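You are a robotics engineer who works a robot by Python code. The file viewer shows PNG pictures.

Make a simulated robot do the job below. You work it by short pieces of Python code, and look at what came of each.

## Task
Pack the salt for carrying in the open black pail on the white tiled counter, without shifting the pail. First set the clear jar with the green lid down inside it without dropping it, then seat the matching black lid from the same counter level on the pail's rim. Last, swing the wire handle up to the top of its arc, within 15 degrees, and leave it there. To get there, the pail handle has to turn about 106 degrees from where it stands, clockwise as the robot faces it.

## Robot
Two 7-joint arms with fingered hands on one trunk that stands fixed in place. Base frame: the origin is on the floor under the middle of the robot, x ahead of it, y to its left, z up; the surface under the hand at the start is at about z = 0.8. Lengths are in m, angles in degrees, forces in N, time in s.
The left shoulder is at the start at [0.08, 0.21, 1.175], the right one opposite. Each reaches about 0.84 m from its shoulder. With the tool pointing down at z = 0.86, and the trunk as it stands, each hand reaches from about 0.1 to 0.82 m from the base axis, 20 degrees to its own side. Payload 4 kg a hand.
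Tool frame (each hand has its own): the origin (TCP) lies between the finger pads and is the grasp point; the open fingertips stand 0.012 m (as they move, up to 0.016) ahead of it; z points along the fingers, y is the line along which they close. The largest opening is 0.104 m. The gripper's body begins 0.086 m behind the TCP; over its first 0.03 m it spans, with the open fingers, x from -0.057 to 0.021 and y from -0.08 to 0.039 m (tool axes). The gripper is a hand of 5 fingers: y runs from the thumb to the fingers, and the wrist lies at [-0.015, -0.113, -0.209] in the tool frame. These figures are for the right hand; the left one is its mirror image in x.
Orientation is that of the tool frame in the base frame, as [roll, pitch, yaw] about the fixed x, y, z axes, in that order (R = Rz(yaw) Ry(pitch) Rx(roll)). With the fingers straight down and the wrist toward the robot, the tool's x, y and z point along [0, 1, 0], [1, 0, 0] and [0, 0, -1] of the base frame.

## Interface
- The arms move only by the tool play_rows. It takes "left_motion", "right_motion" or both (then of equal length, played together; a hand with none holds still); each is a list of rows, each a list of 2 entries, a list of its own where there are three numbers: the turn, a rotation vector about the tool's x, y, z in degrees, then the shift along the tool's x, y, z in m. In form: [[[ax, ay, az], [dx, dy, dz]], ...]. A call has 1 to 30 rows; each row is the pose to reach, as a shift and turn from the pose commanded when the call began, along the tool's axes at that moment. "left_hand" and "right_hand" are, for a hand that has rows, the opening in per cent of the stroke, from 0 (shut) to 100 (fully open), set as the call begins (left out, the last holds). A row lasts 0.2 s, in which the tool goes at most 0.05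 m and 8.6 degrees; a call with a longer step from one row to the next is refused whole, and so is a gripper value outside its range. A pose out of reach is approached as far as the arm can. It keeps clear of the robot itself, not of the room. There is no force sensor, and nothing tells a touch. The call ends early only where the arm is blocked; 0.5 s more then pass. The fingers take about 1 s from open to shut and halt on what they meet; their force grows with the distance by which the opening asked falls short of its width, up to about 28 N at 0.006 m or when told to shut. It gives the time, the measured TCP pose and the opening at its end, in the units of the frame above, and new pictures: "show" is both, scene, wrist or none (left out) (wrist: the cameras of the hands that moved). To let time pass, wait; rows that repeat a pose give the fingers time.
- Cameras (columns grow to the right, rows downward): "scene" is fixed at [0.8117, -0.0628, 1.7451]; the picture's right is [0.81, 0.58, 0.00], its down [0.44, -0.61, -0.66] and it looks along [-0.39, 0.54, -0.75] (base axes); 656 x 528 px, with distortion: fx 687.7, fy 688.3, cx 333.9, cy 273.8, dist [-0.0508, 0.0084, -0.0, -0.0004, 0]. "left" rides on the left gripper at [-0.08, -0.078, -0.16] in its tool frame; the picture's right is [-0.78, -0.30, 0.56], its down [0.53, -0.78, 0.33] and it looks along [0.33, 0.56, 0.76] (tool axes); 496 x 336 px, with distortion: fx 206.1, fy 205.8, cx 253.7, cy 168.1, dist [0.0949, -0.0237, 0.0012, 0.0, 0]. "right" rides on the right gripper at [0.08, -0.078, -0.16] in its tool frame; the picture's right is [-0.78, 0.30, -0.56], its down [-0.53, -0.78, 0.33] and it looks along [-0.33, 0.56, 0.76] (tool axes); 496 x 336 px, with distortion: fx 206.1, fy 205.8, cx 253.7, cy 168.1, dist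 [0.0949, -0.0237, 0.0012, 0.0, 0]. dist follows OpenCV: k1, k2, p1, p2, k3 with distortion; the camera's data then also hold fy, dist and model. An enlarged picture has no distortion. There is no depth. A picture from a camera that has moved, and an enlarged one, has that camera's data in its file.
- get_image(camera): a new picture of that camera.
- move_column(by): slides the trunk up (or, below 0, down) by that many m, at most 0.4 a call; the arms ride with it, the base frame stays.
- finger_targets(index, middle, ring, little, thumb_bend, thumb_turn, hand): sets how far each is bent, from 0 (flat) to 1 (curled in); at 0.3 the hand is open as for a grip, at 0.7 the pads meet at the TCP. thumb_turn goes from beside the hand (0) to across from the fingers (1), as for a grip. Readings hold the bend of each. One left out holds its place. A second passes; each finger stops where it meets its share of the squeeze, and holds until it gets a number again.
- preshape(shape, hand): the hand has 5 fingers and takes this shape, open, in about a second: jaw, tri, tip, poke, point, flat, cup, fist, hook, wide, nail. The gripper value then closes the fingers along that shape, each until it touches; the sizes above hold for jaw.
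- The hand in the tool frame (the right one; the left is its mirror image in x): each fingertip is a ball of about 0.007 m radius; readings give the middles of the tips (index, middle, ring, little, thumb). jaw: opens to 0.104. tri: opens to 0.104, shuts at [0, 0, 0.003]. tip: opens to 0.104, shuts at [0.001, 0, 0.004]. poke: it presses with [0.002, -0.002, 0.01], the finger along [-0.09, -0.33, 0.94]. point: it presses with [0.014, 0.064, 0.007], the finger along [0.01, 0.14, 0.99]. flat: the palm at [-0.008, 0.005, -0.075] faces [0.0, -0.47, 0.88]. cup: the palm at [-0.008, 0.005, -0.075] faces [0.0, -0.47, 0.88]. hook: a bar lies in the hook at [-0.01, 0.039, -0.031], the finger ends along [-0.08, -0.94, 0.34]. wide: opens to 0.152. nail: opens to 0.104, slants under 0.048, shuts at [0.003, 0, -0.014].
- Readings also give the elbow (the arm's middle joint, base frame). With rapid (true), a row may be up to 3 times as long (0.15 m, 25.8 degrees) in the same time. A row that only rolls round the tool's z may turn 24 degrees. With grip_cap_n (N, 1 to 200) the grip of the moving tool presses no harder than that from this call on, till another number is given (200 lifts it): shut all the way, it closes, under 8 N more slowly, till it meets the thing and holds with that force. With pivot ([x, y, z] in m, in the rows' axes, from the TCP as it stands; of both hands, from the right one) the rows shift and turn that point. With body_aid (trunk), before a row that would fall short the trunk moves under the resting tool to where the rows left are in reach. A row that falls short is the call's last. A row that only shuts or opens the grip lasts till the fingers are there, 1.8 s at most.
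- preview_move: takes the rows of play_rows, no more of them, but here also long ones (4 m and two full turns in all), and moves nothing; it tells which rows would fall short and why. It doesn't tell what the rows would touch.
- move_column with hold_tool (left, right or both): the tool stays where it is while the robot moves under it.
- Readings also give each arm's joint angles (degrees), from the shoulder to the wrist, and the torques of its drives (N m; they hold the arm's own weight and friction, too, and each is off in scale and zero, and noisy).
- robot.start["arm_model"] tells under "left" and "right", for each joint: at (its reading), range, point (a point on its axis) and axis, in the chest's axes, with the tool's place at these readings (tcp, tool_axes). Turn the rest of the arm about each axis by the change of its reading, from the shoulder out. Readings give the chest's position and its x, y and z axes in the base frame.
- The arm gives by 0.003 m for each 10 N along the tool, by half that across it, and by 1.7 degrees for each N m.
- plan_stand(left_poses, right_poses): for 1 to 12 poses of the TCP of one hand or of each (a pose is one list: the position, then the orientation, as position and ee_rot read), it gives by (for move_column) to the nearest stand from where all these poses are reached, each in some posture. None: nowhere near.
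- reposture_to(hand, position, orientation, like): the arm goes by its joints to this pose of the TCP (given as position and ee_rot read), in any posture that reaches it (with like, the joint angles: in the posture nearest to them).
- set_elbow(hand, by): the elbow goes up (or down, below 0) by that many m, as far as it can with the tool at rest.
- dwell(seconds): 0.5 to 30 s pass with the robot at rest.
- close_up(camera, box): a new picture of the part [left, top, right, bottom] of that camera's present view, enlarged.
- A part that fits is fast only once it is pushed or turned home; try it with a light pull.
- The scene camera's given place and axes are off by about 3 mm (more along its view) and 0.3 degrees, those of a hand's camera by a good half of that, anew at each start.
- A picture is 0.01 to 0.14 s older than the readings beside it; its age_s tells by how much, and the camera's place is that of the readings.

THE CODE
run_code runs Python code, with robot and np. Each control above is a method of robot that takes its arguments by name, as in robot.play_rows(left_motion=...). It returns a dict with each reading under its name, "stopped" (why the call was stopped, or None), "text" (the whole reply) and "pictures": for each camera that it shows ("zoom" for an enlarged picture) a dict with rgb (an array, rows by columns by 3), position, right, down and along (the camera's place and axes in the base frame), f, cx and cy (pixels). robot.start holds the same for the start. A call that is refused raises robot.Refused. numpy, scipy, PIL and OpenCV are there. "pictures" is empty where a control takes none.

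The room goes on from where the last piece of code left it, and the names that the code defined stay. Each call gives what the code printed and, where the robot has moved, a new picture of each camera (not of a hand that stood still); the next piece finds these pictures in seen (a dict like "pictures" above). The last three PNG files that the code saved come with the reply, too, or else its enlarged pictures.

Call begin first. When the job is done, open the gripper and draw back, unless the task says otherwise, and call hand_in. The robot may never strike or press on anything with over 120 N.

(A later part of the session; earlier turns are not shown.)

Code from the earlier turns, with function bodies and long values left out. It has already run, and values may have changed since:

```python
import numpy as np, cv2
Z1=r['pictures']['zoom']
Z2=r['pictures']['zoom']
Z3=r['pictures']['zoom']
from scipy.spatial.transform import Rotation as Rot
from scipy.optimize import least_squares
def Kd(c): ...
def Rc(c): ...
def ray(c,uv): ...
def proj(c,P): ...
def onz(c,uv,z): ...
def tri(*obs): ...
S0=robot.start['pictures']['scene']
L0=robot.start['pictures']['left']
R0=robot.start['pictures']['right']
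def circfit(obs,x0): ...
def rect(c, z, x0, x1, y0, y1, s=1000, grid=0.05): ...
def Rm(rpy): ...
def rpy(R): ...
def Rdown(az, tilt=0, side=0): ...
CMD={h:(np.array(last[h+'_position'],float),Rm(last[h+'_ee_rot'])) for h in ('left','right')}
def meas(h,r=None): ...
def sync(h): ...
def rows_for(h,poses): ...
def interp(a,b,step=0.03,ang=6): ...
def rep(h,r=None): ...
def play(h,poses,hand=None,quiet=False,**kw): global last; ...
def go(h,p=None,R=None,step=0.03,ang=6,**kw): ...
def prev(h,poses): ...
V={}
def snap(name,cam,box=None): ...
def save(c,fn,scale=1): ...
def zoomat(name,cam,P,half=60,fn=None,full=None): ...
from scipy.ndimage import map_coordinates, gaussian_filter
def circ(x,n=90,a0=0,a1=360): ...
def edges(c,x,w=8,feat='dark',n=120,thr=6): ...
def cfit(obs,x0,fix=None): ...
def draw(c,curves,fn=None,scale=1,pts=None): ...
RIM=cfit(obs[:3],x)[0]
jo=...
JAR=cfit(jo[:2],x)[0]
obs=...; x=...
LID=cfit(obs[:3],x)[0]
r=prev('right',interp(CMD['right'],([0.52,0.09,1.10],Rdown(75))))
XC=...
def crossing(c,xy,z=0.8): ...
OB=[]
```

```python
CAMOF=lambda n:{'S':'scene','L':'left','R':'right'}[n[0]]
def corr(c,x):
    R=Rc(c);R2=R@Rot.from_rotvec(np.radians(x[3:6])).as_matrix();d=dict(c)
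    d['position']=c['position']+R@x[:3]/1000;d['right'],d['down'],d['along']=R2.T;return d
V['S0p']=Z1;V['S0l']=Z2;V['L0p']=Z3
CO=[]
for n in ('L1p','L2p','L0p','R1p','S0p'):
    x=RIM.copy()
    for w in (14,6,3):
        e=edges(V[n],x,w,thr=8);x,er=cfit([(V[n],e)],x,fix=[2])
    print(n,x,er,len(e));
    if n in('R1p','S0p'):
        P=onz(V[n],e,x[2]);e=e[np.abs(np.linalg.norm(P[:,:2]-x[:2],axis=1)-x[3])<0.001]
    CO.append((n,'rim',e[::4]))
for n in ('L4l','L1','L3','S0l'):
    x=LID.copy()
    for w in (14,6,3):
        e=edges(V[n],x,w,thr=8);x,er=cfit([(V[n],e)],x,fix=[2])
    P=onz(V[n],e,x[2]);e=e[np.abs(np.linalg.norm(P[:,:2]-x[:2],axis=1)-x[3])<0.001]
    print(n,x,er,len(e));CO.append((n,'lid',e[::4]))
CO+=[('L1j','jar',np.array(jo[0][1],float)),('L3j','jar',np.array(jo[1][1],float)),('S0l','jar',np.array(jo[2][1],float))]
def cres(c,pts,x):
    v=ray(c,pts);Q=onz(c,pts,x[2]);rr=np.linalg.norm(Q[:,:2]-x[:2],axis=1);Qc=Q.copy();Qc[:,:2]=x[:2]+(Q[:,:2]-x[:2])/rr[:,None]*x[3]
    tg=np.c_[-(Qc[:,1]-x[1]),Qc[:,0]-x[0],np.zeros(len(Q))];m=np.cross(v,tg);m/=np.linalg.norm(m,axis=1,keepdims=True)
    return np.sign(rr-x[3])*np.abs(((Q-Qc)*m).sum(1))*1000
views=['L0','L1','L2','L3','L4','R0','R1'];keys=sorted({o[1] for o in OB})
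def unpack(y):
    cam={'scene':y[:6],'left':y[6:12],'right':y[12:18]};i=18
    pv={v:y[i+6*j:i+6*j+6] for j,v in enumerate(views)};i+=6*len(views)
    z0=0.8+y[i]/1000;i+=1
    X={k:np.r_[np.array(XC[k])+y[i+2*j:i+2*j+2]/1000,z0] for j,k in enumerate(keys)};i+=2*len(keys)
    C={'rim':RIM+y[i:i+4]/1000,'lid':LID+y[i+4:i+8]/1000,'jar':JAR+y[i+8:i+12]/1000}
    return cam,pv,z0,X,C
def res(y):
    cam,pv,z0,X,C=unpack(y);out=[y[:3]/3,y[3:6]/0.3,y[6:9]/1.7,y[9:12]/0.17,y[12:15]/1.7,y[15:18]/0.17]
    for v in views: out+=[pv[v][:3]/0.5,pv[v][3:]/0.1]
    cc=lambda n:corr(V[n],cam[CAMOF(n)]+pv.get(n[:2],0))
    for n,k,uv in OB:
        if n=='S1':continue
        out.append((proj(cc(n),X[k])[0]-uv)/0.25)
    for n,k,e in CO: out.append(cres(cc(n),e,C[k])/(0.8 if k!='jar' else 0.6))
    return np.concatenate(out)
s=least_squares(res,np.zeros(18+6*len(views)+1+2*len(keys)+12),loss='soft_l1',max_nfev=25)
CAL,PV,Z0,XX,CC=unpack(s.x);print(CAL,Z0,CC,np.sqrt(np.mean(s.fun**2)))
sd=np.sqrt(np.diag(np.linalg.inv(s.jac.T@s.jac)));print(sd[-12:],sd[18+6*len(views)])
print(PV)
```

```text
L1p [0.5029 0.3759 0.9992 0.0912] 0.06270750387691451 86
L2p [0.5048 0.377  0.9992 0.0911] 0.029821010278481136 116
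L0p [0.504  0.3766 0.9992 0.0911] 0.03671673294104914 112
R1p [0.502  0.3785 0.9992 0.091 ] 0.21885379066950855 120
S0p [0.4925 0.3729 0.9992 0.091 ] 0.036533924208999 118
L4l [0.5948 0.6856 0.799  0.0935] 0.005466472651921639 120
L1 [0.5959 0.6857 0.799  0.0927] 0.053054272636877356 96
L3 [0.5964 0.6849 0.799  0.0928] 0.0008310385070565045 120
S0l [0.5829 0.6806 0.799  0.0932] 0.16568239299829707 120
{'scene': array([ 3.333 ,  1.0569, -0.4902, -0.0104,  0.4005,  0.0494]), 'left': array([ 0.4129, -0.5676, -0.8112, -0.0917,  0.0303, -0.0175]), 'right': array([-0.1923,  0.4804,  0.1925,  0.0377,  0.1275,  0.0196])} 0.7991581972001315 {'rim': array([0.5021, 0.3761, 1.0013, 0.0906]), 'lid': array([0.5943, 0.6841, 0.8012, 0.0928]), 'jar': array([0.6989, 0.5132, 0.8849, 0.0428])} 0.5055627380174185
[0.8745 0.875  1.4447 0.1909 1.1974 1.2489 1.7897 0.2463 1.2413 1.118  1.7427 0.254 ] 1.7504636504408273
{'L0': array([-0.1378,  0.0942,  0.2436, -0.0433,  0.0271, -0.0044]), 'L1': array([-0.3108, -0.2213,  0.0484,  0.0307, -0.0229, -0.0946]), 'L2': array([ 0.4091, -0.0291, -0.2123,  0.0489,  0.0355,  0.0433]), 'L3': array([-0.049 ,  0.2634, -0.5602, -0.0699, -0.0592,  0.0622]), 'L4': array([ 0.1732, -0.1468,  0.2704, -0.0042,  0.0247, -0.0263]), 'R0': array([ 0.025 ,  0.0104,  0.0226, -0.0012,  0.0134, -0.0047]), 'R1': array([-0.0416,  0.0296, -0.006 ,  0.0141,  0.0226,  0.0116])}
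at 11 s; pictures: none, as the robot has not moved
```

```python
RIM,LID,JAR=CC['rim'],CC['lid'],CC['jar']
def snap(name,cam,box=None):
    r=robot.get_image(camera=cam) if box is None else robot.close_up(camera=cam,box=box)
    c=corr(r['pictures'][cam if box is None else 'zoom'],CAL[cam]); V[name]=c; return c
for n in list(V):
    if n[0] in 'SLR': V[n+'c']=corr(V[n],CAL[CAMOF(n)]+PV.get(n[:2],0))
last=robot.dwell(seconds=0.5);rep('left');rep('right')
CMD['left']=(CMD['left'][0]+np.array([-0.0003,-0.0018,0.001]),CMD['left'][1])
go('left',[0.44,0.58,1.10],Rdown(25))
go('left',[0.50,0.40,1.09],Rdown(0),hand=83)
print(last['left_fingertips'],last['left_bend'])
p,R=meas('left')
zoomat('Sh','scene',p+R@[0,-0.02,-0.07],110,'a.png')
zoomat('Rh','right',p+R@[0,-0.02,-0.07],110,'b.png')
```

```text
left t=11.2 p [0.4396 0.6983 1.0317] rot [179.9, 0.1, 124.9] err mm [-0.4 -1.7  1.7] deg [-0.1 -0.1  0.1] open 0.1036 stopped None
   q [81.8, 79.5, -51.1, 57.4, 57.9, -77.7, -0.4] tau [-0.37, 17.12, 4.1, 3.05, 0.1, 0.87, 0.03] elbow [0.1073, 0.4995, 1.1032]
right t=11.2 p [0.5199 0.0903 1.1003] rot [179.9, 0.1, 164.8] err mm [-0.1  0.3  0.3] deg [-0.1 -0.1  0.2] open 0.1035 stopped None
   q [-38.1, 76.8, 26.2, 66.6, 1.9, -115.6, -48.2] tau [-0.78, 13.53, -0.75, 3.78, 0.39, 0.67, 0.06] elbow [0.3, -0.0251, 1.0864]
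left t=12.7 p [0.4388 0.5814 1.0984] rot [180.0, -0.2, 115.2] err mm [-1.2  1.4 -1.6] deg [ 0.   0.2 -0.2] open 0.1036 stopped None
   q [83.6, 81.7, -48.5, 79.5, 63.6, -91.5, 8.5] tau [-0.36, 14.55, 4.98, 1.8, 0.05, 0.79, 0.08] elbow [0.0978, 0.5084, 1.1195]
left t=14.6 p [0.4998 0.3992 1.0875] rot [-179.7, -0.2, 89.9] err mm [-0.2 -0.8 -2.5] deg [0.3 0.2 0.1] open 0.0859 stopped None
   q [70.4, 80.4, -51.7, 92.6, 70.6, -92.3, 11.8] tau [-0.29, 13.52, 5.23, 0.6, 0.0, 0.92, -0.02] elbow [0.1672, 0.4913, 1.1135]
[[-0.0061, 0.05, 0.0043], [0.011, 0.051, 0.0044], [0.0274, 0.0507, -0.0001], [0.0426, 0.0507, -0.0159], [0.0002, -0.051, 0.0033]] [0.37, 0.37, 0.37, 0.37, 0.38, 0.98]
at 15 s; pictures: scene, left, a.png, b.png
```

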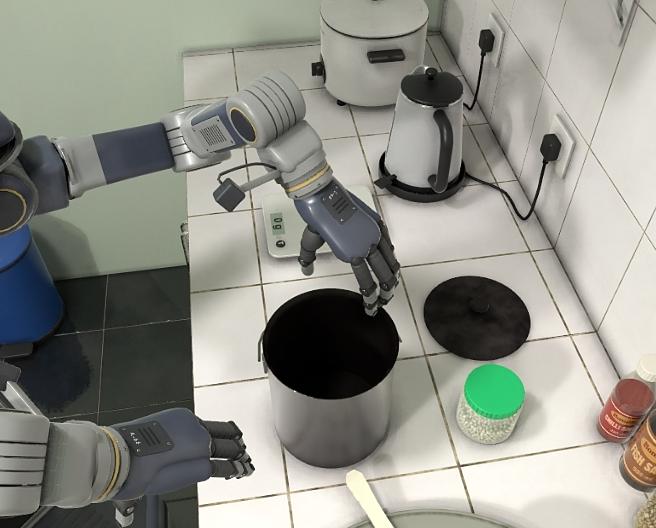

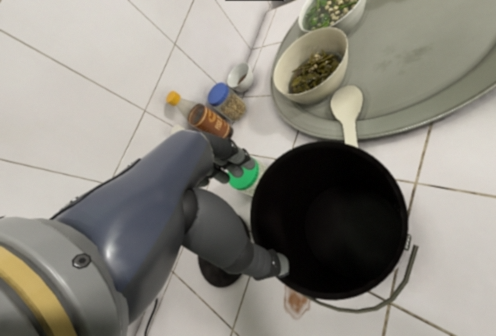

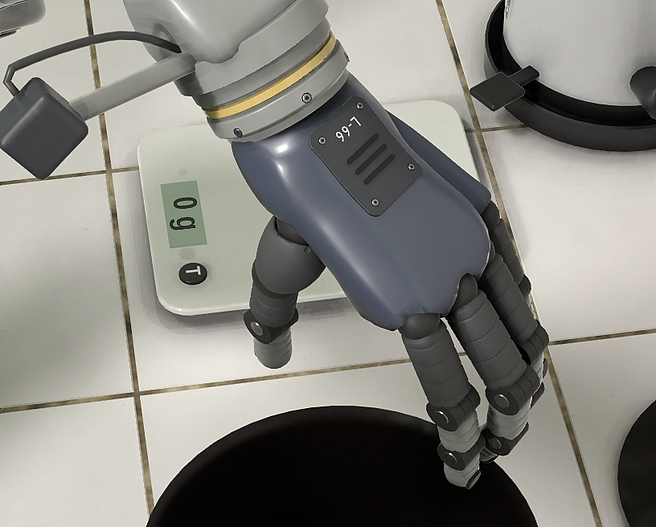

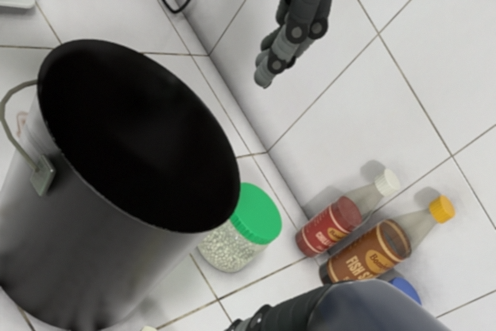

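```python
tg=([0.55,0.10,1.10],Rdown(80,35))
r=prev('right',interp(CMD['right'],tg))
if 'every row' in r['text']:
    go('right',*tg)
    p,R=meas('left')
    z=zoomat('Rh','right',p+R@[0,-0.02,-0.07],100,'b.png')
def rect_tool(c,p,R,plane='yz',off=0,lim=(-0.16,0.10,-0.24,0.04),s=2500,grid=0.02):
    a=np.arange(lim[0],lim[1],1/s);b=np.arange(lim[2],lim[3],1/s);A,B=np.meshgrid(a,b)
    O=np.full_like(A,off);T=np.stack({'yz':[O,A,B],'xz':[A,O,B],'xy':[A,B,O]}[plane],-1).reshape(-1,3)
    uv=proj(c,p+T@R.T).reshape(A.shape+(2,)).astype(np.float32);im=cv2.remap(c['rgb'],uv[...,0],uv[...,1],cv2.INTER_CUBIC)
    for u in np.arange(lim[0],lim[1]+1e-6,grid):
        cv2.putText(im,'%d'%round(u*1000),(int((u-lim[0])*s)-10,12),0,0.4,(255,0,0))
        for v in np.arange(lim[2],lim[3]+1e-6,grid): cv2.circle(im,(int(round((u-lim[0])*s)),int(round((v-lim[2])*s))),1,(255,0,0),-1)
    for v in np.arange(lim[2],lim[3]+1e-6,grid): cv2.putText(im,'%d'%round(v*1000),(2,int((v-lim[2])*s)+4),0,0.4,(0,0,255))
    return im
save(rect_tool(z,p,R,off=0.005),'a.png')
```

```text
every row is in reach
right fingertips at the last pose, as now bent (base frame): [[0.552, 0.148, 1.131], [0.569, 0.146, 1.131], [0.586, 0.141, 1.134], [0.598, 0.126, 1.149], [0.542, 0.052, 1.065]]
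right t=16.2 p [0.5501 0.0974 1.1002] rot [145.0, 0.2, 170.1] err mm [ 0.1 -2.6  0.2] deg [-0.   -0.11 -0.2 ] open 0.1035 stopped None
   q [-38.1, 67.6, 47.1, 73.8, 25.8, -103.9, -63.0] tau [0.13, 13.21, -1.81, 3.65, 0.81, 0.59, 0.13] elbow [0.2818, -0.0268, 1.047]
at 16 s; pictures: scene, right, b.png, a.png
```

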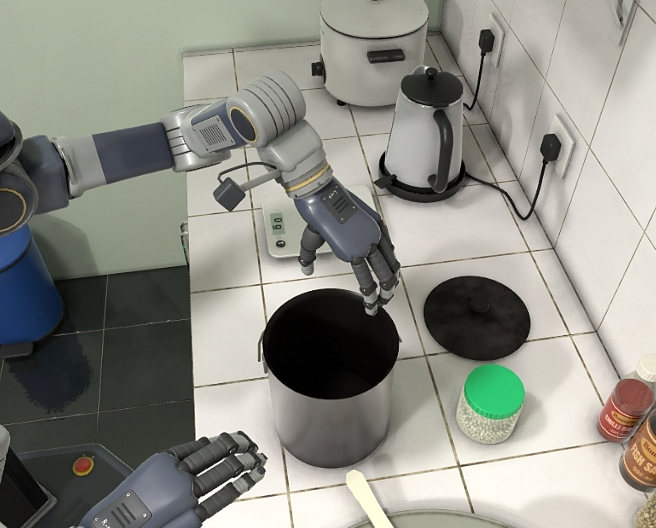

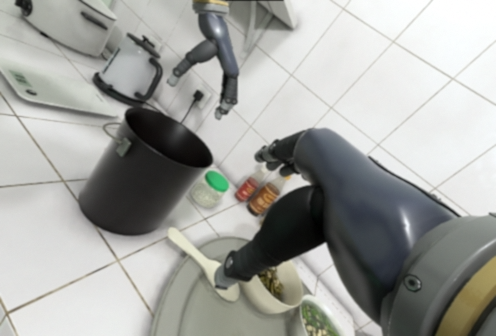

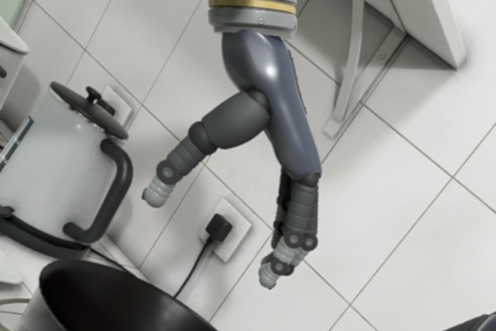

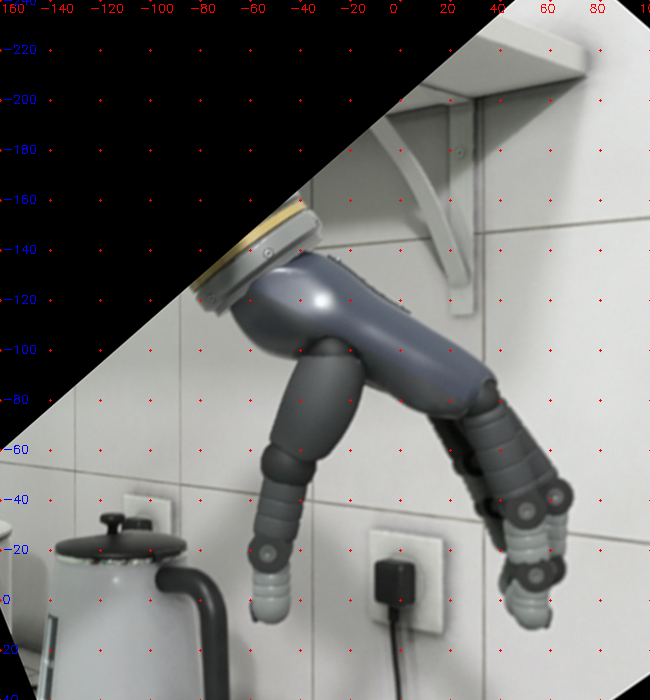

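```python
S=V['S0c']
def onplane(c,uv,n,d):
    v=ray(c,uv);n=np.array(n,float);t=(d-n@c['position'])/(v@n);return c['position']+v*t[:,None]
print('bracket bottom',tri((S,(621,45)),(V['Rh'],(331,137))))
print(onplane(V['Rh'],[(331,137),(410,35)],[1,1,0],1.551))
q=onplane(V['Rh'],[(410,35)],[1,1,0],1.551)[0]
print('shelf corner',onz(V['Rh'],[(457,67),(440,0)],q[2]))
c=snap('Rf','right'); z=snap('Rs','right',[180,0,380,135]);save(z,'a.png')
AZ=26
for tl in (0,-3):
    Rg=Rdown(AZ,tl);pg=np.array([JAR[0],JAR[1],0.880])-Rg@[0.005,0,0]
    print(tl,pg);prev('left',[([0.62,0.47,1.09],Rg),(pg+[0,0,0.1],Rg),(pg,Rg),(pg+[0,0,0.12],Rg),(pg+[-0.03,-0.015,0.22],Rg),([0.5,0.376,1.1],Rg),([0.5,0.376,0.88],Rg)])
```

```text
bracket bottom (array([0.6301, 0.9315, 1.2203]), [0.0017996718981673078, 0.0017996718981670352])
[[0.6271 0.9239 1.221 ]
 [0.6349 0.9161 1.408 ]]
shelf corner [[0.6999 0.8351 1.408 ]
 [0.598  0.7066 1.408 ]]
0 [0.7011 0.5087 0.88  ]
every row is in reach
left fingertips at the last pose, as now bent (base frame): [[0.547, 0.393, 0.876], [0.54, 0.408, 0.876], [0.534, 0.423, 0.88], [0.527, 0.437, 0.896], [0.454, 0.354, 0.876]]
-3 [0.7011 0.5087 0.88  ]
every row is in reach
left fingertips at the last pose, as now bent (base frame): [[0.547, 0.393, 0.873], [0.54, 0.408, 0.873], [0.534, 0.423, 0.877], [0.528, 0.438, 0.893], [0.454, 0.354, 0.879]]
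at 16 s; pictures: scene, a.png
```

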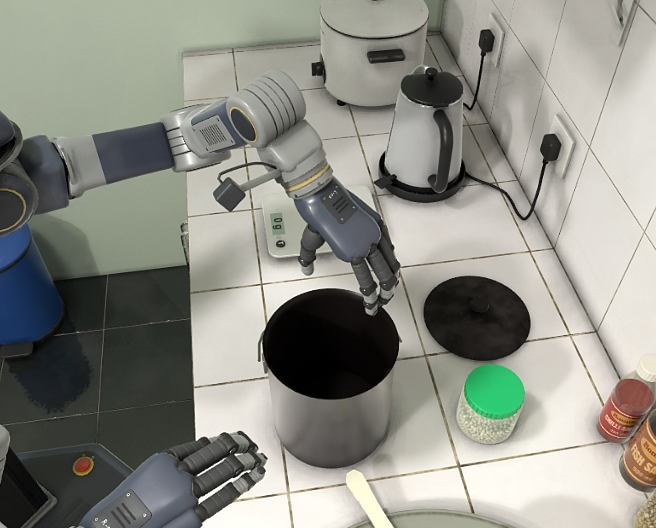

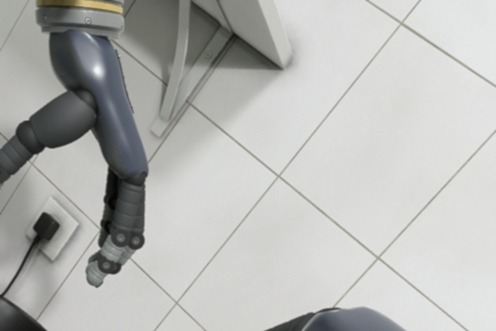

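```python
Rg=Rdown(26,-2);pg=np.array([JAR[0],JAR[1],0.880])-Rg@[0.005,0,0]
go('left',[0.66,0.49,1.07],Rg,hand=100)
go('left',pg+[0,0,0.045],Rg,step=0.02)
c=snap('L5','left');z=zoomat('L5j','left',JAR[:3],70,None,c);draw(z,[circ(JAR)],'a.png',1.5)
z=zoomat('S5j','scene',JAR[:3]+[0,0,0.02],80);draw(z,[circ(JAR)],'b.png')
z=zoomat('R5j','right',JAR[:3]+[0,0,0.02],45);draw(z,[circ(JAR)],'c.png')
```

```text
left t=18.1 p [0.6592 0.4907 1.0701] rot [-178.0, -0.1, 115.9] err mm [-0.8  0.7  0.1] deg [-0.   0.1  0.1] open 0.098 stopped None
   q [45.7, 89.9, -56.9, 43.2, 53.8, -78.3, 17.5] tau [0.25, 17.82, 3.24, 2.6, -0.29, 0.91, 0.08] elbow [0.2779, 0.4384, 1.1653]
left t=20.2 p [0.7009 0.5098 0.9244] rot [-178.0, 0.0, 115.9] err mm [-0.2  1.1 -0.6] deg [0.  0.  0.1] open 0.098 stopped None
   q [36.8, 80.2, -58.0, 22.8, 51.1, -57.8, 9.8] tau [-0.94, 19.72, 1.93, 3.2, -0.04, 0.89, 0.0] elbow [0.3042, 0.3999, 1.116]
at 20 s; pictures: scene, left, a.png, b.png, c.png
```

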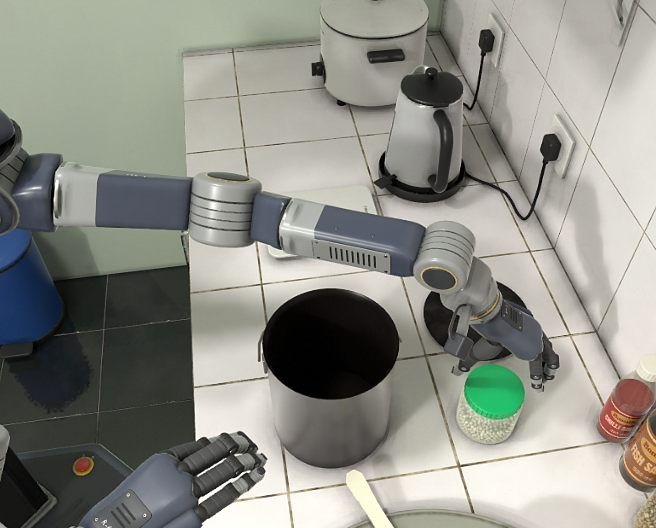

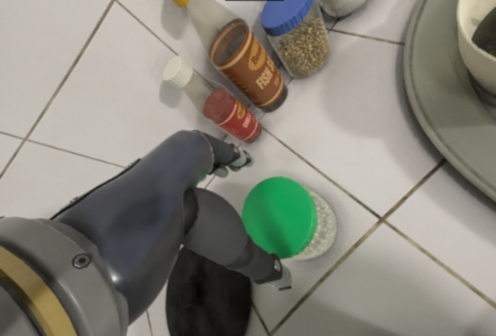

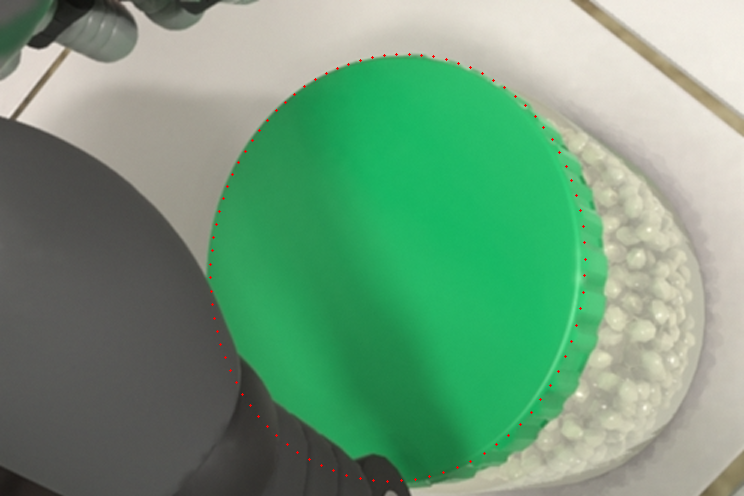

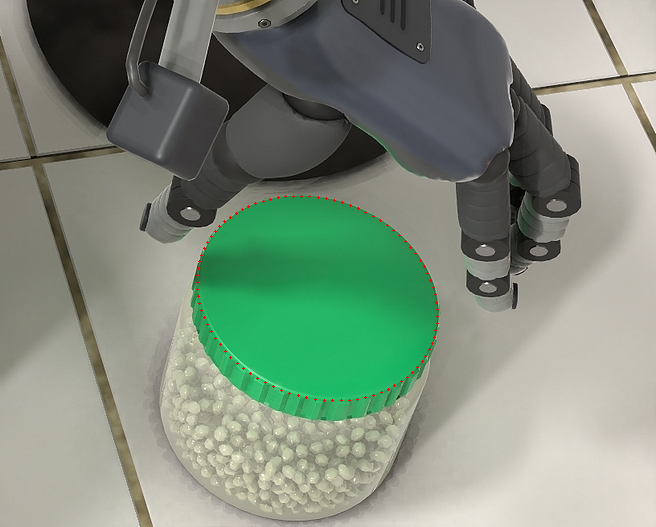

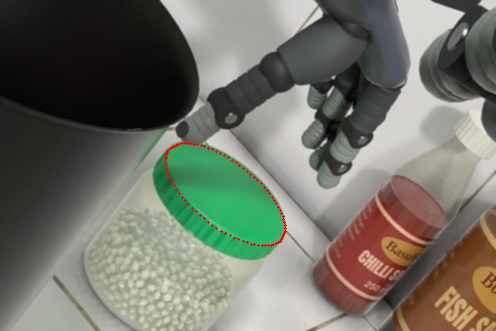

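```python
print(last['left_fingertips'],last['left_bend'])
last=robot.finger_targets(index=0.26,middle=0.26,ring=0.28,little=0.32,thumb_bend=0.26,hand='left')
print(last['left_fingertips'],last['left_bend'],last['left_opening'])
go('left',pg+[0,-0.0007,0],Rg,step=0.01)
print(last['left_fingertips'],last['left_bend'])
z=zoomat('R5j','right',JAR[:3]+[0,0,0.01],40,'a.png')
z=zoomat('S5j','scene',JAR[:3]+[0,0,0.0],70,'b.png')
```

```text
[[-0.0063, 0.0549, 0.0041], [0.0112, 0.0592, 0.004], [0.0273, 0.0602, -0.0007], [0.043, 0.0568, -0.019], [-0.0004, -0.0588, 0.0013]] [0.32, 0.3, 0.3, 0.3, 0.33, 0.97]
[[-0.006, 0.0652, 0.0005], [0.0105, 0.0663, 0.0023], [0.0292, 0.0618, -0.0003], [0.0435, 0.0557, -0.0181], [0.0004, -0.0629, -0.0005]] [0.26, 0.26, 0.28, 0.32, 0.28, 0.97] 0.1124
left t=23.2 p [0.7008 0.5084 0.8798] rot [-177.9, 0.0, 115.8] err mm [-0.3  0.4 -0.2] deg [0.1  0.01 0.2 ] open 0.1124 stopped None
   q [35.3, 76.5, -57.4, 19.5, 50.1, -52.6, 8.7] tau [0.21, 19.27, 1.12, 3.82, -0.13, 0.74, 0.06] elbow [0.3027, 0.3915, 1.0962]
[[-0.006, 0.0652, 0.0005], [0.0105, 0.0663, 0.0023], [0.0292, 0.0618, -0.0003], [0.0435, 0.0557, -0.0181], [0.0004, -0.0629, -0.0005]] [0.26, 0.26, 0.28, 0.32, 0.28, 0.97]
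at 23 s; pictures: scene, left, a.png, b.png
```

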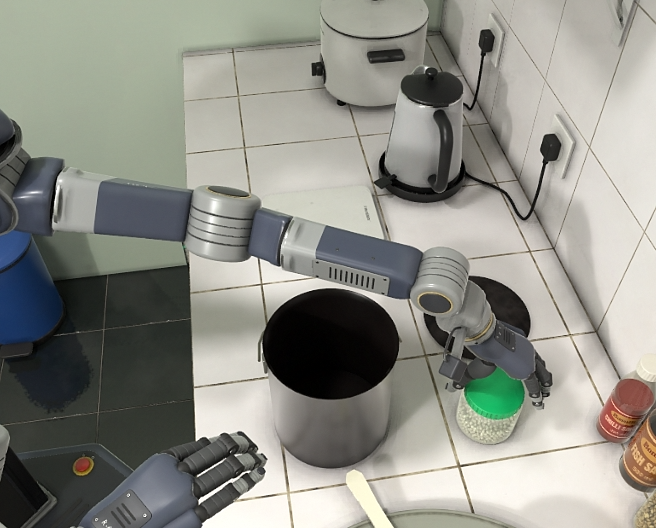

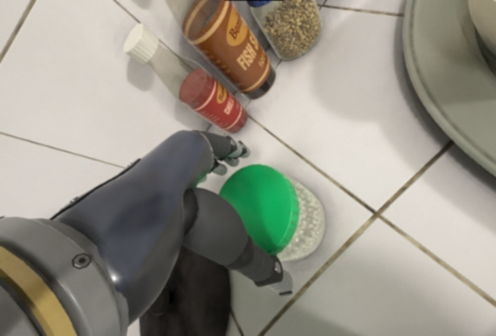

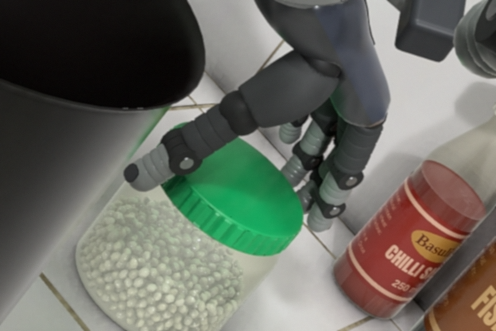

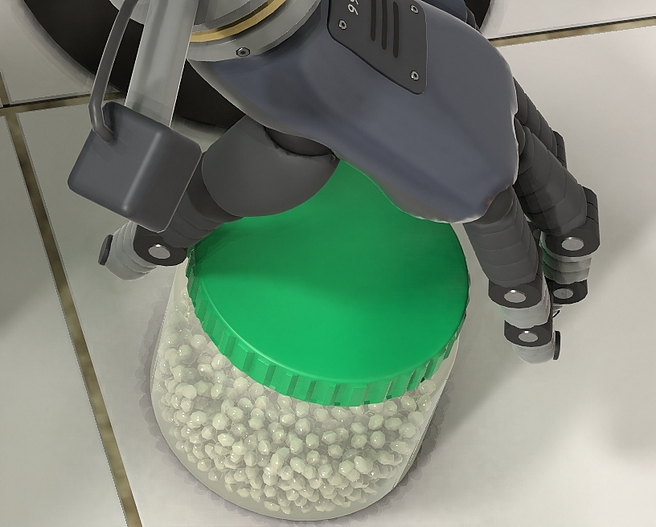

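```python
go('left',pg+[0,-0.0005,0.001],Rg,step=0.01)
last=robot.finger_targets(index=0.55,middle=0.55,ring=0.55,little=0.42,thumb_bend=0.55,hand='left')
print(last['left_fingertips'],last['left_bend'],last['left_opening']);rep('left')
last=robot.dwell(seconds=0.6)
print(last['left_fingertips'],last['left_bend'],last['left_opening']);rep('left')
z=zoomat('R5j','right',JAR[:3]+[0,0,0.01],40);draw(z,[circ(JAR)],'a.png')
z=zoomat('S5j','scene',JAR[:3]+[0,0,0.0],70);draw(z,[circ(JAR)],'b.png')
z=zoomat('L6j','left',JAR[:3],80);draw(z,[circ(JAR)],'c.png')
```

```text
left t=23.7 p [0.701  0.5084 0.8796] rot [-178.0, 0.0, 115.9] err mm [-0.1  0.2 -1.4] deg [0.  0.  0.1] open 0.1124 stopped None
   q [35.3, 76.6, -57.4, 19.4, 50.1, -52.6, 8.7] tau [-0.26, 20.07, 1.89, 3.4, 0.08, 0.89, -0.02] elbow [0.306, 0.3916, 1.0977]
[[-0.0064, 0.0386, 0.0069], [0.0114, 0.038, 0.0051], [0.0277, 0.0301, 0.0025], [0.0431, 0.0459, -0.0144], [-0.0093, -0.0548, 0.0012]] [0.44, 0.46, 0.52, 0.42, 0.38, 0.94] 0.0777
left t=25.5 p [0.701  0.5084 0.8794] rot [-178.0, 0.1, 116.0] err mm [-0.1  0.2 -1.6] deg [ 0.  -0.1  0. ] open 0.0777 stopped None
   q [35.6, 76.5, -57.5, 19.9, 50.0, -52.6, 9.0] tau [-0.28, 20.82, 1.72, 4.1, -0.05, 0.92, 0.01] elbow [0.3062, 0.3911, 1.0956]
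[[-0.0064, 0.0386, 0.0069], [0.0114, 0.038, 0.0051], [0.0277, 0.0301, 0.0025], [0.0431, 0.0459, -0.0144], [-0.0093, -0.0548, 0.0012]] [0.44, 0.46, 0.52, 0.42, 0.38, 0.94] 0.0777
left t=26.1 p [0.7009 0.5084 0.8794] rot [-178.1, 0.0, 115.8] err mm [-0.2  0.2 -1.6] deg [-0.1   0.01  0.2 ] open 0.0777 stopped None
   q [35.5, 76.5, -57.5, 19.9, 50.0, -52.6, 8.9] tau [-0.12, 21.68, 2.01, 3.89, -0.06, 1.0, 0.03] elbow [0.3062, 0.3911, 1.0956]
at 26 s; pictures: scene, left, a.png, b.png, c.png
```

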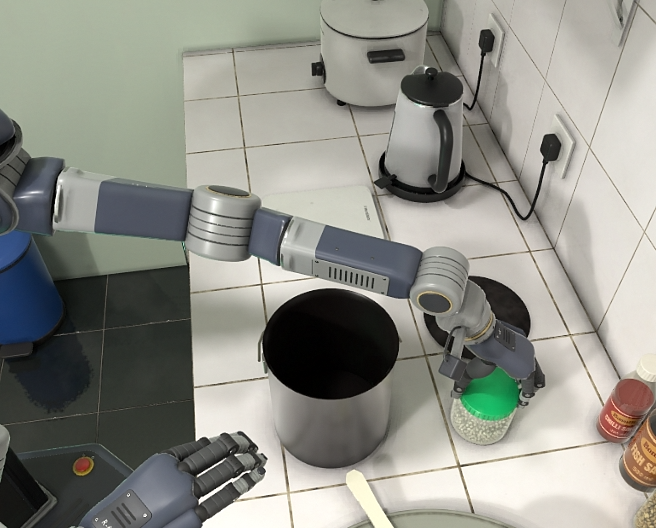

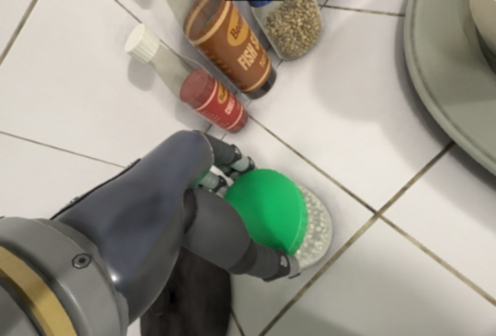

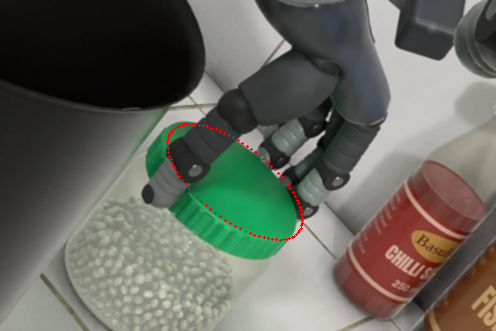

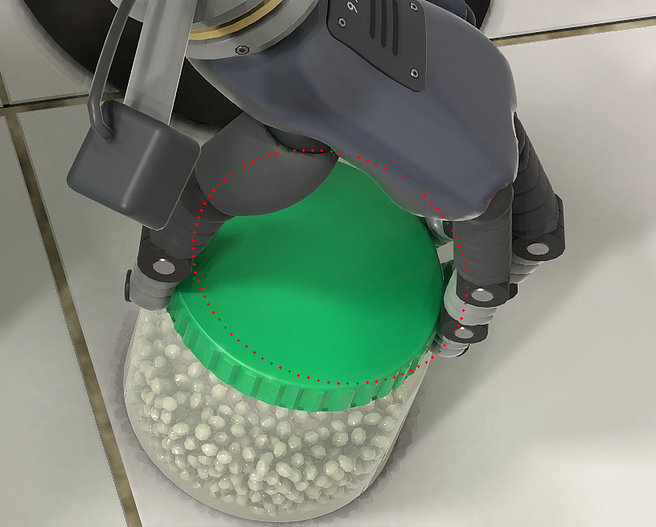

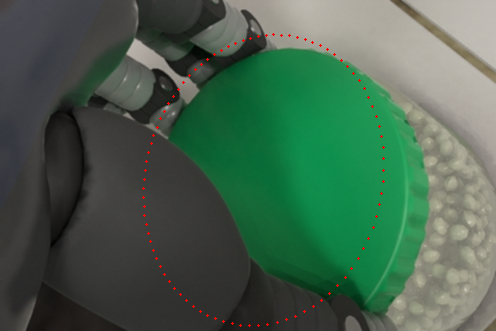

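```python
def jarfit(c,x0,fix=None):
    x=np.array(x0,float)
    return x
p0,R0_=meas('left');GR0=(p0,R0_)
go('left',CMD['left'][0]+[0,0,0.022],step=0.005)
last=robot.dwell(seconds=1.0)
print(last['left_fingertips'],last['left_bend'],last['left_opening']);rep('left')
p,R=meas('left')
Jt=np.array([0.002,-0.009,-0.0055])
def jarcurves(p,R):
    c=p+R@Jt;return [circ([*c,0.043]),circ([c[0],c[1],c[2]-0.08,0.046])]
z=zoomat('R7j','right',p,40);draw(z,jarcurves(p,R),'a.png')
z=zoomat('S7j','scene',p,70);draw(z,jarcurves(p,R),'b.png')
z=snap('L7j','left',[174+10,160,344+10,275]);
z=zoomat('L7j','left',p0+R0_@Jt+(p-p0),80);draw(z,jarcurves(p,R),'c.png')
```

```text
left t=27.8 p [0.6997 0.5085 0.9024] rot [-178.1, 0.0, 115.8] err mm [-1.4  0.3 -0.6] deg [-0.1   0.01  0.2 ] open 0.0777 stopped None
   q [36.9, 78.6, -60.0, 22.6, 52.2, -55.5, 10.2] tau [-0.49, 21.23, 2.13, 3.58, -0.01, 1.09, 0.05] elbow [0.3044, 0.3977, 1.1083]
[[-0.0064, 0.0386, 0.0069], [0.0114, 0.038, 0.0051], [0.0277, 0.0301, 0.0025], [0.0431, 0.0459, -0.0144], [-0.0093, -0.0548, 0.0012]] [0.44, 0.46, 0.52, 0.42, 0.38, 0.94] 0.0777
left t=28.8 p [0.7004 0.5083 0.9034] rot [-178.1, 0.0, 115.8] err mm [-0.7  0.1  0.4] deg [-0.1   0.01  0.2 ] open 0.0777 stopped None
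   q [36.7, 78.7, -59.9, 22.1, 52.3, -55.3, 10.0] tau [-0.25, 21.53, 2.09, 3.99, -0.05, 1.09, 0.08] elbow [0.3063, 0.3966, 1.1073]
at 29 s; pictures: scene, left, a.png, b.png, c.png
```

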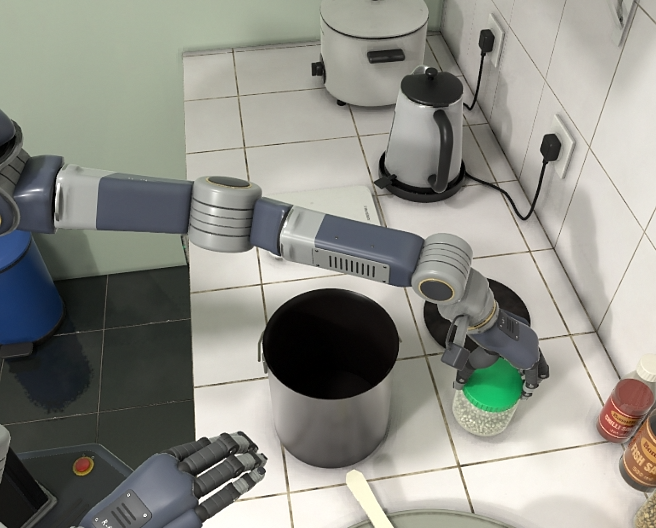

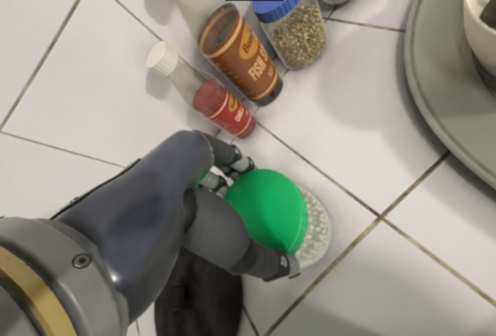

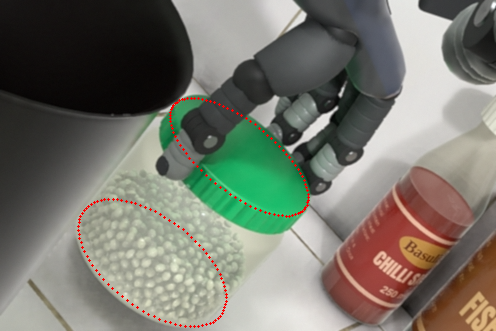

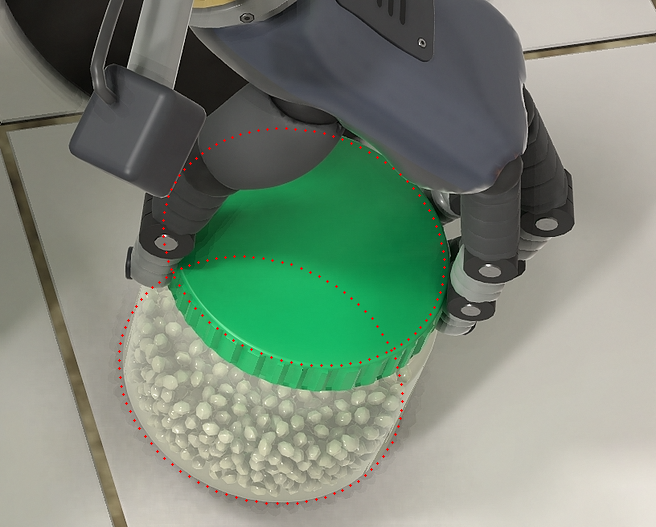

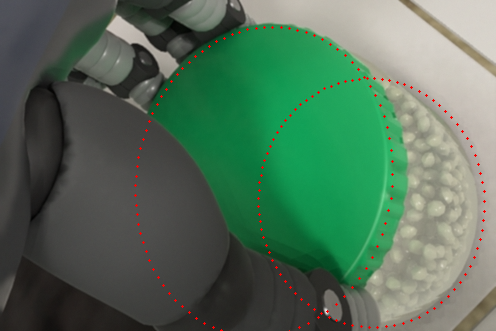

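```python
pc=np.array([RIM[0],RIM[1],0])-Rg@[0.013,-0.009,0];pc[2]=1.11
path=interp(CMD['left'],(np.array([0.70,0.508,0.99]),Rg),0.015)
path+=interp(path[-1],(np.array([0.675,0.495,1.11]),Rg),0.015)
path2=interp(path[-1],(pc,Rg),0.015)
r=prev('left',path+path2[:30-len(path)])
play('left',path+path2)
print(last['left_fingertips'],last['left_opening'])
p,R=meas('left')
z=zoomat('R8j','right',[0.5,0.376,1.07],100);draw(z,jarcurves(p,R)+[circ(RIM)],'a.png',1.5)
z=zoomat('S8j','scene',[0.5,0.376,1.07],130);draw(z,jarcurves(p,R)+[circ(RIM)],'b.png')
```

```text
every row is in reach
left fingertips at the last pose, as now bent (base frame): [[0.553, 0.379, 1.101], [0.545, 0.395, 1.103], [0.53, 0.407, 1.106], [0.539, 0.427, 1.122], [0.47, 0.336, 1.109]]
left t=35.7 p [0.5168 0.3675 1.1099] rot [-178.1, 0.0, 115.8] err mm [ 0.9 -0.9 -0.1] deg [-0.1   0.01  0.2 ] open 0.0775 stopped None
   q [61.0, 88.9, -55.5, 93.0, 60.8, -102.2, 45.5] tau [-0.39, 14.44, 5.55, -0.02, -0.73, 0.86, 0.03] elbow [0.2119, 0.4807, 1.1538]
[[-0.0059, 0.0376, 0.0058], [0.01, 0.0378, 0.0052], [0.0277, 0.0301, 0.0025], [0.0431, 0.0459, -0.0144], [-0.0093, -0.0548, 0.0012]] 0.0775
at 36 s; pictures: scene, left, a.png, b.png
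```

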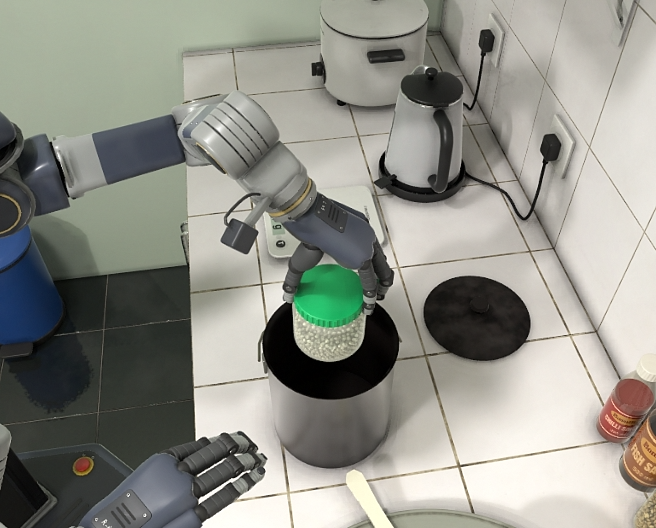

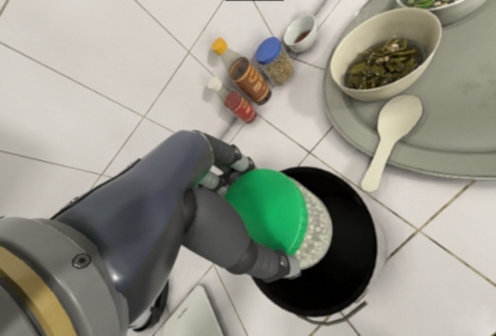

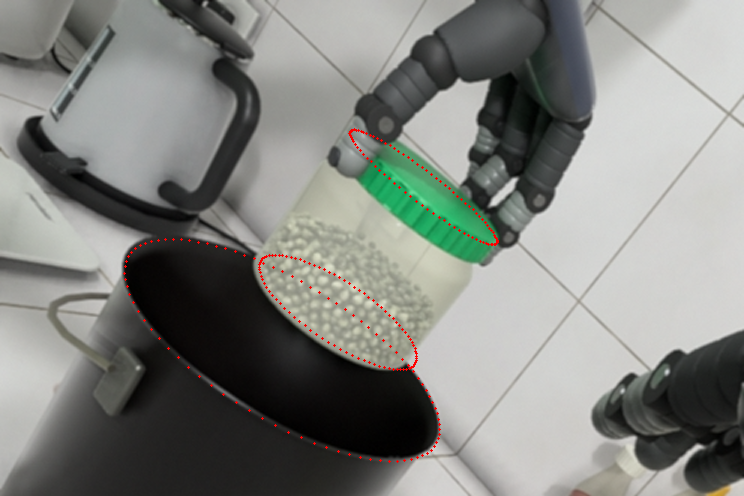

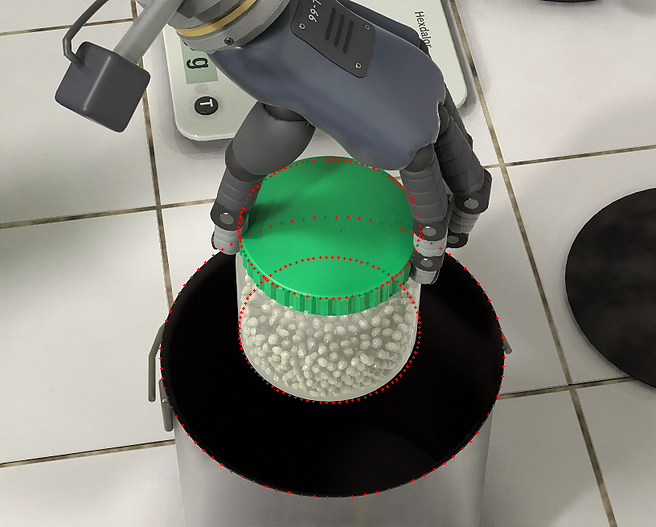

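```python
go('left',[pc[0],pc[1],0.93],step=0.008)
p,R=meas('left')
z=zoomat('R8j','right',[0.5,0.376,1.0],80);draw(z,[circ(RIM)],'a.png',1.5)
z=zoomat('S8j','scene',[0.5,0.376,1.0],110);draw(z,[circ(RIM)],'b.png')
c=snap('L8','left');draw(c,[circ(RIM)],'c.png',2)
```

```text
left t=40.8 p [0.516  0.3671 0.9302] rot [-178.1, 0.0, 115.8] err mm [ 0.1 -1.3  0.2] deg [-0.1   0.01  0.2 ] open 0.0775 stopped None
   q [68.3, 65.1, -74.3, 100.3, 40.4, -85.0, 47.4] tau [0.04, 12.29, 5.64, 3.03, -0.82, 0.71, 0.14] elbow [0.1631, 0.4653, 1.042]
at 41 s; pictures: scene, left, a.png, b.png, c.png
```

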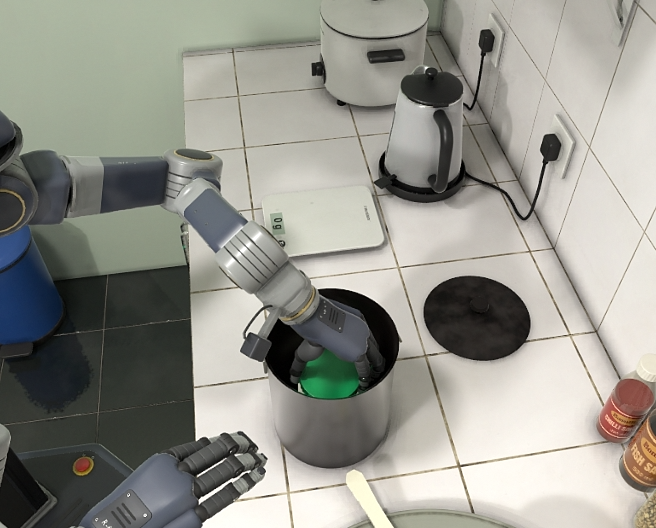

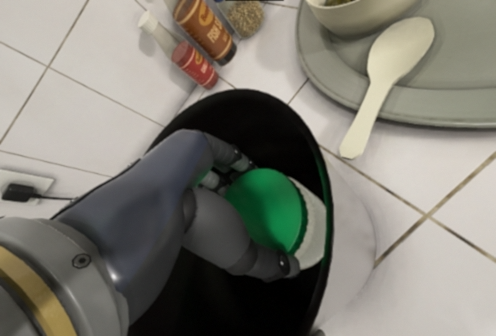

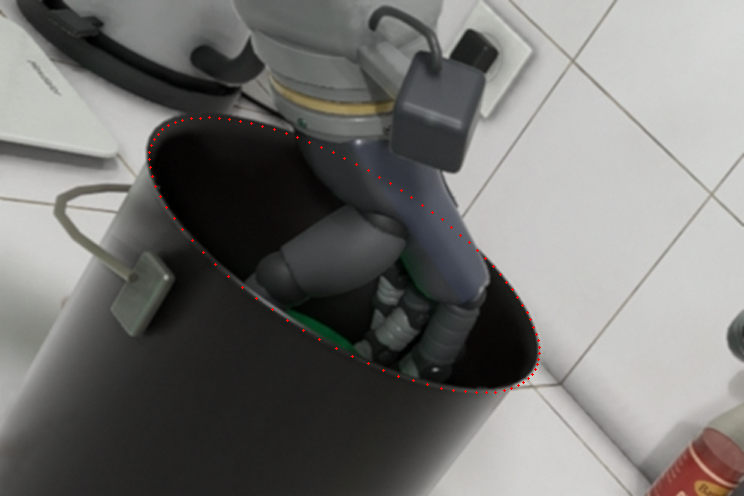

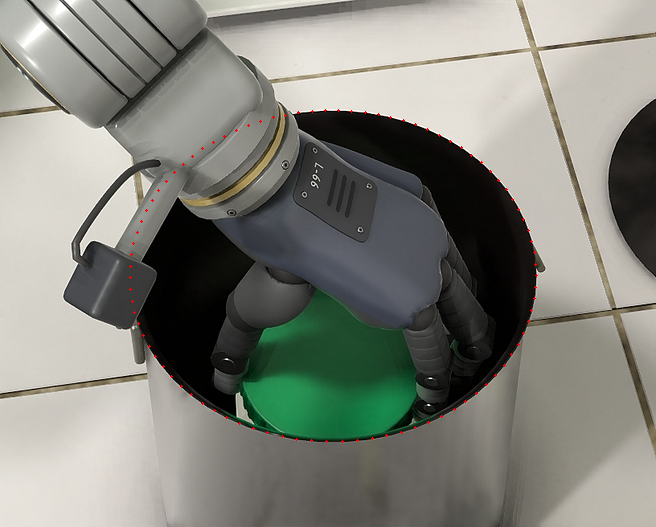

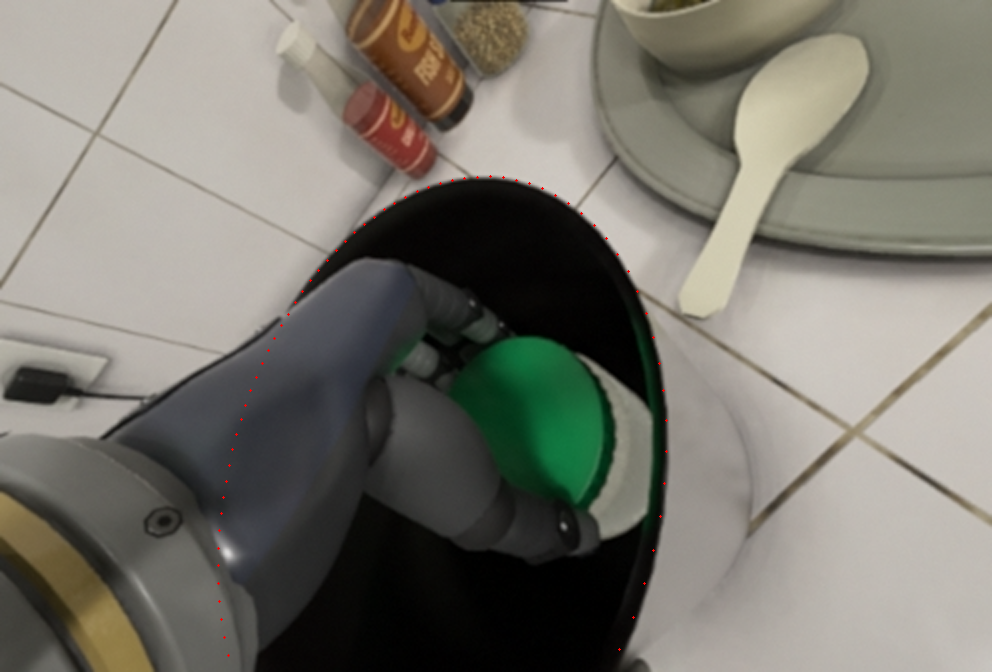

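```python
go('left',[pc[0],pc[1]+0.0007,0.893],step=0.005)
p,R=meas('left')
z=zoomat('R8j','right',[0.47,0.36,1.0],60);draw(z,[circ(RIM)],'a.png',1.5)
z=zoomat('S8j','scene',[0.5,0.376,1.0],100);draw(z,[circ(RIM)],'b.png')
c=snap('L8','left');draw(c,[circ(RIM)],'c.png',2)
```

```text
left t=42.7 p [0.5145 0.3691 0.8926] rot [-178.1, 0.0, 115.8] err mm [-1.4  0.  -0.4] deg [-0.1   0.01  0.2 ] open 0.0775 stopped None
   q [70.0, 60.7, -78.8, 99.1, 35.9, -80.2, 47.5] tau [-0.17, 12.24, 5.65, 3.19, -0.75, 0.77, 0.05] elbow [0.15, 0.4592, 1.0243]
at 43 s; pictures: scene, left, a.png, b.png, c.png
```

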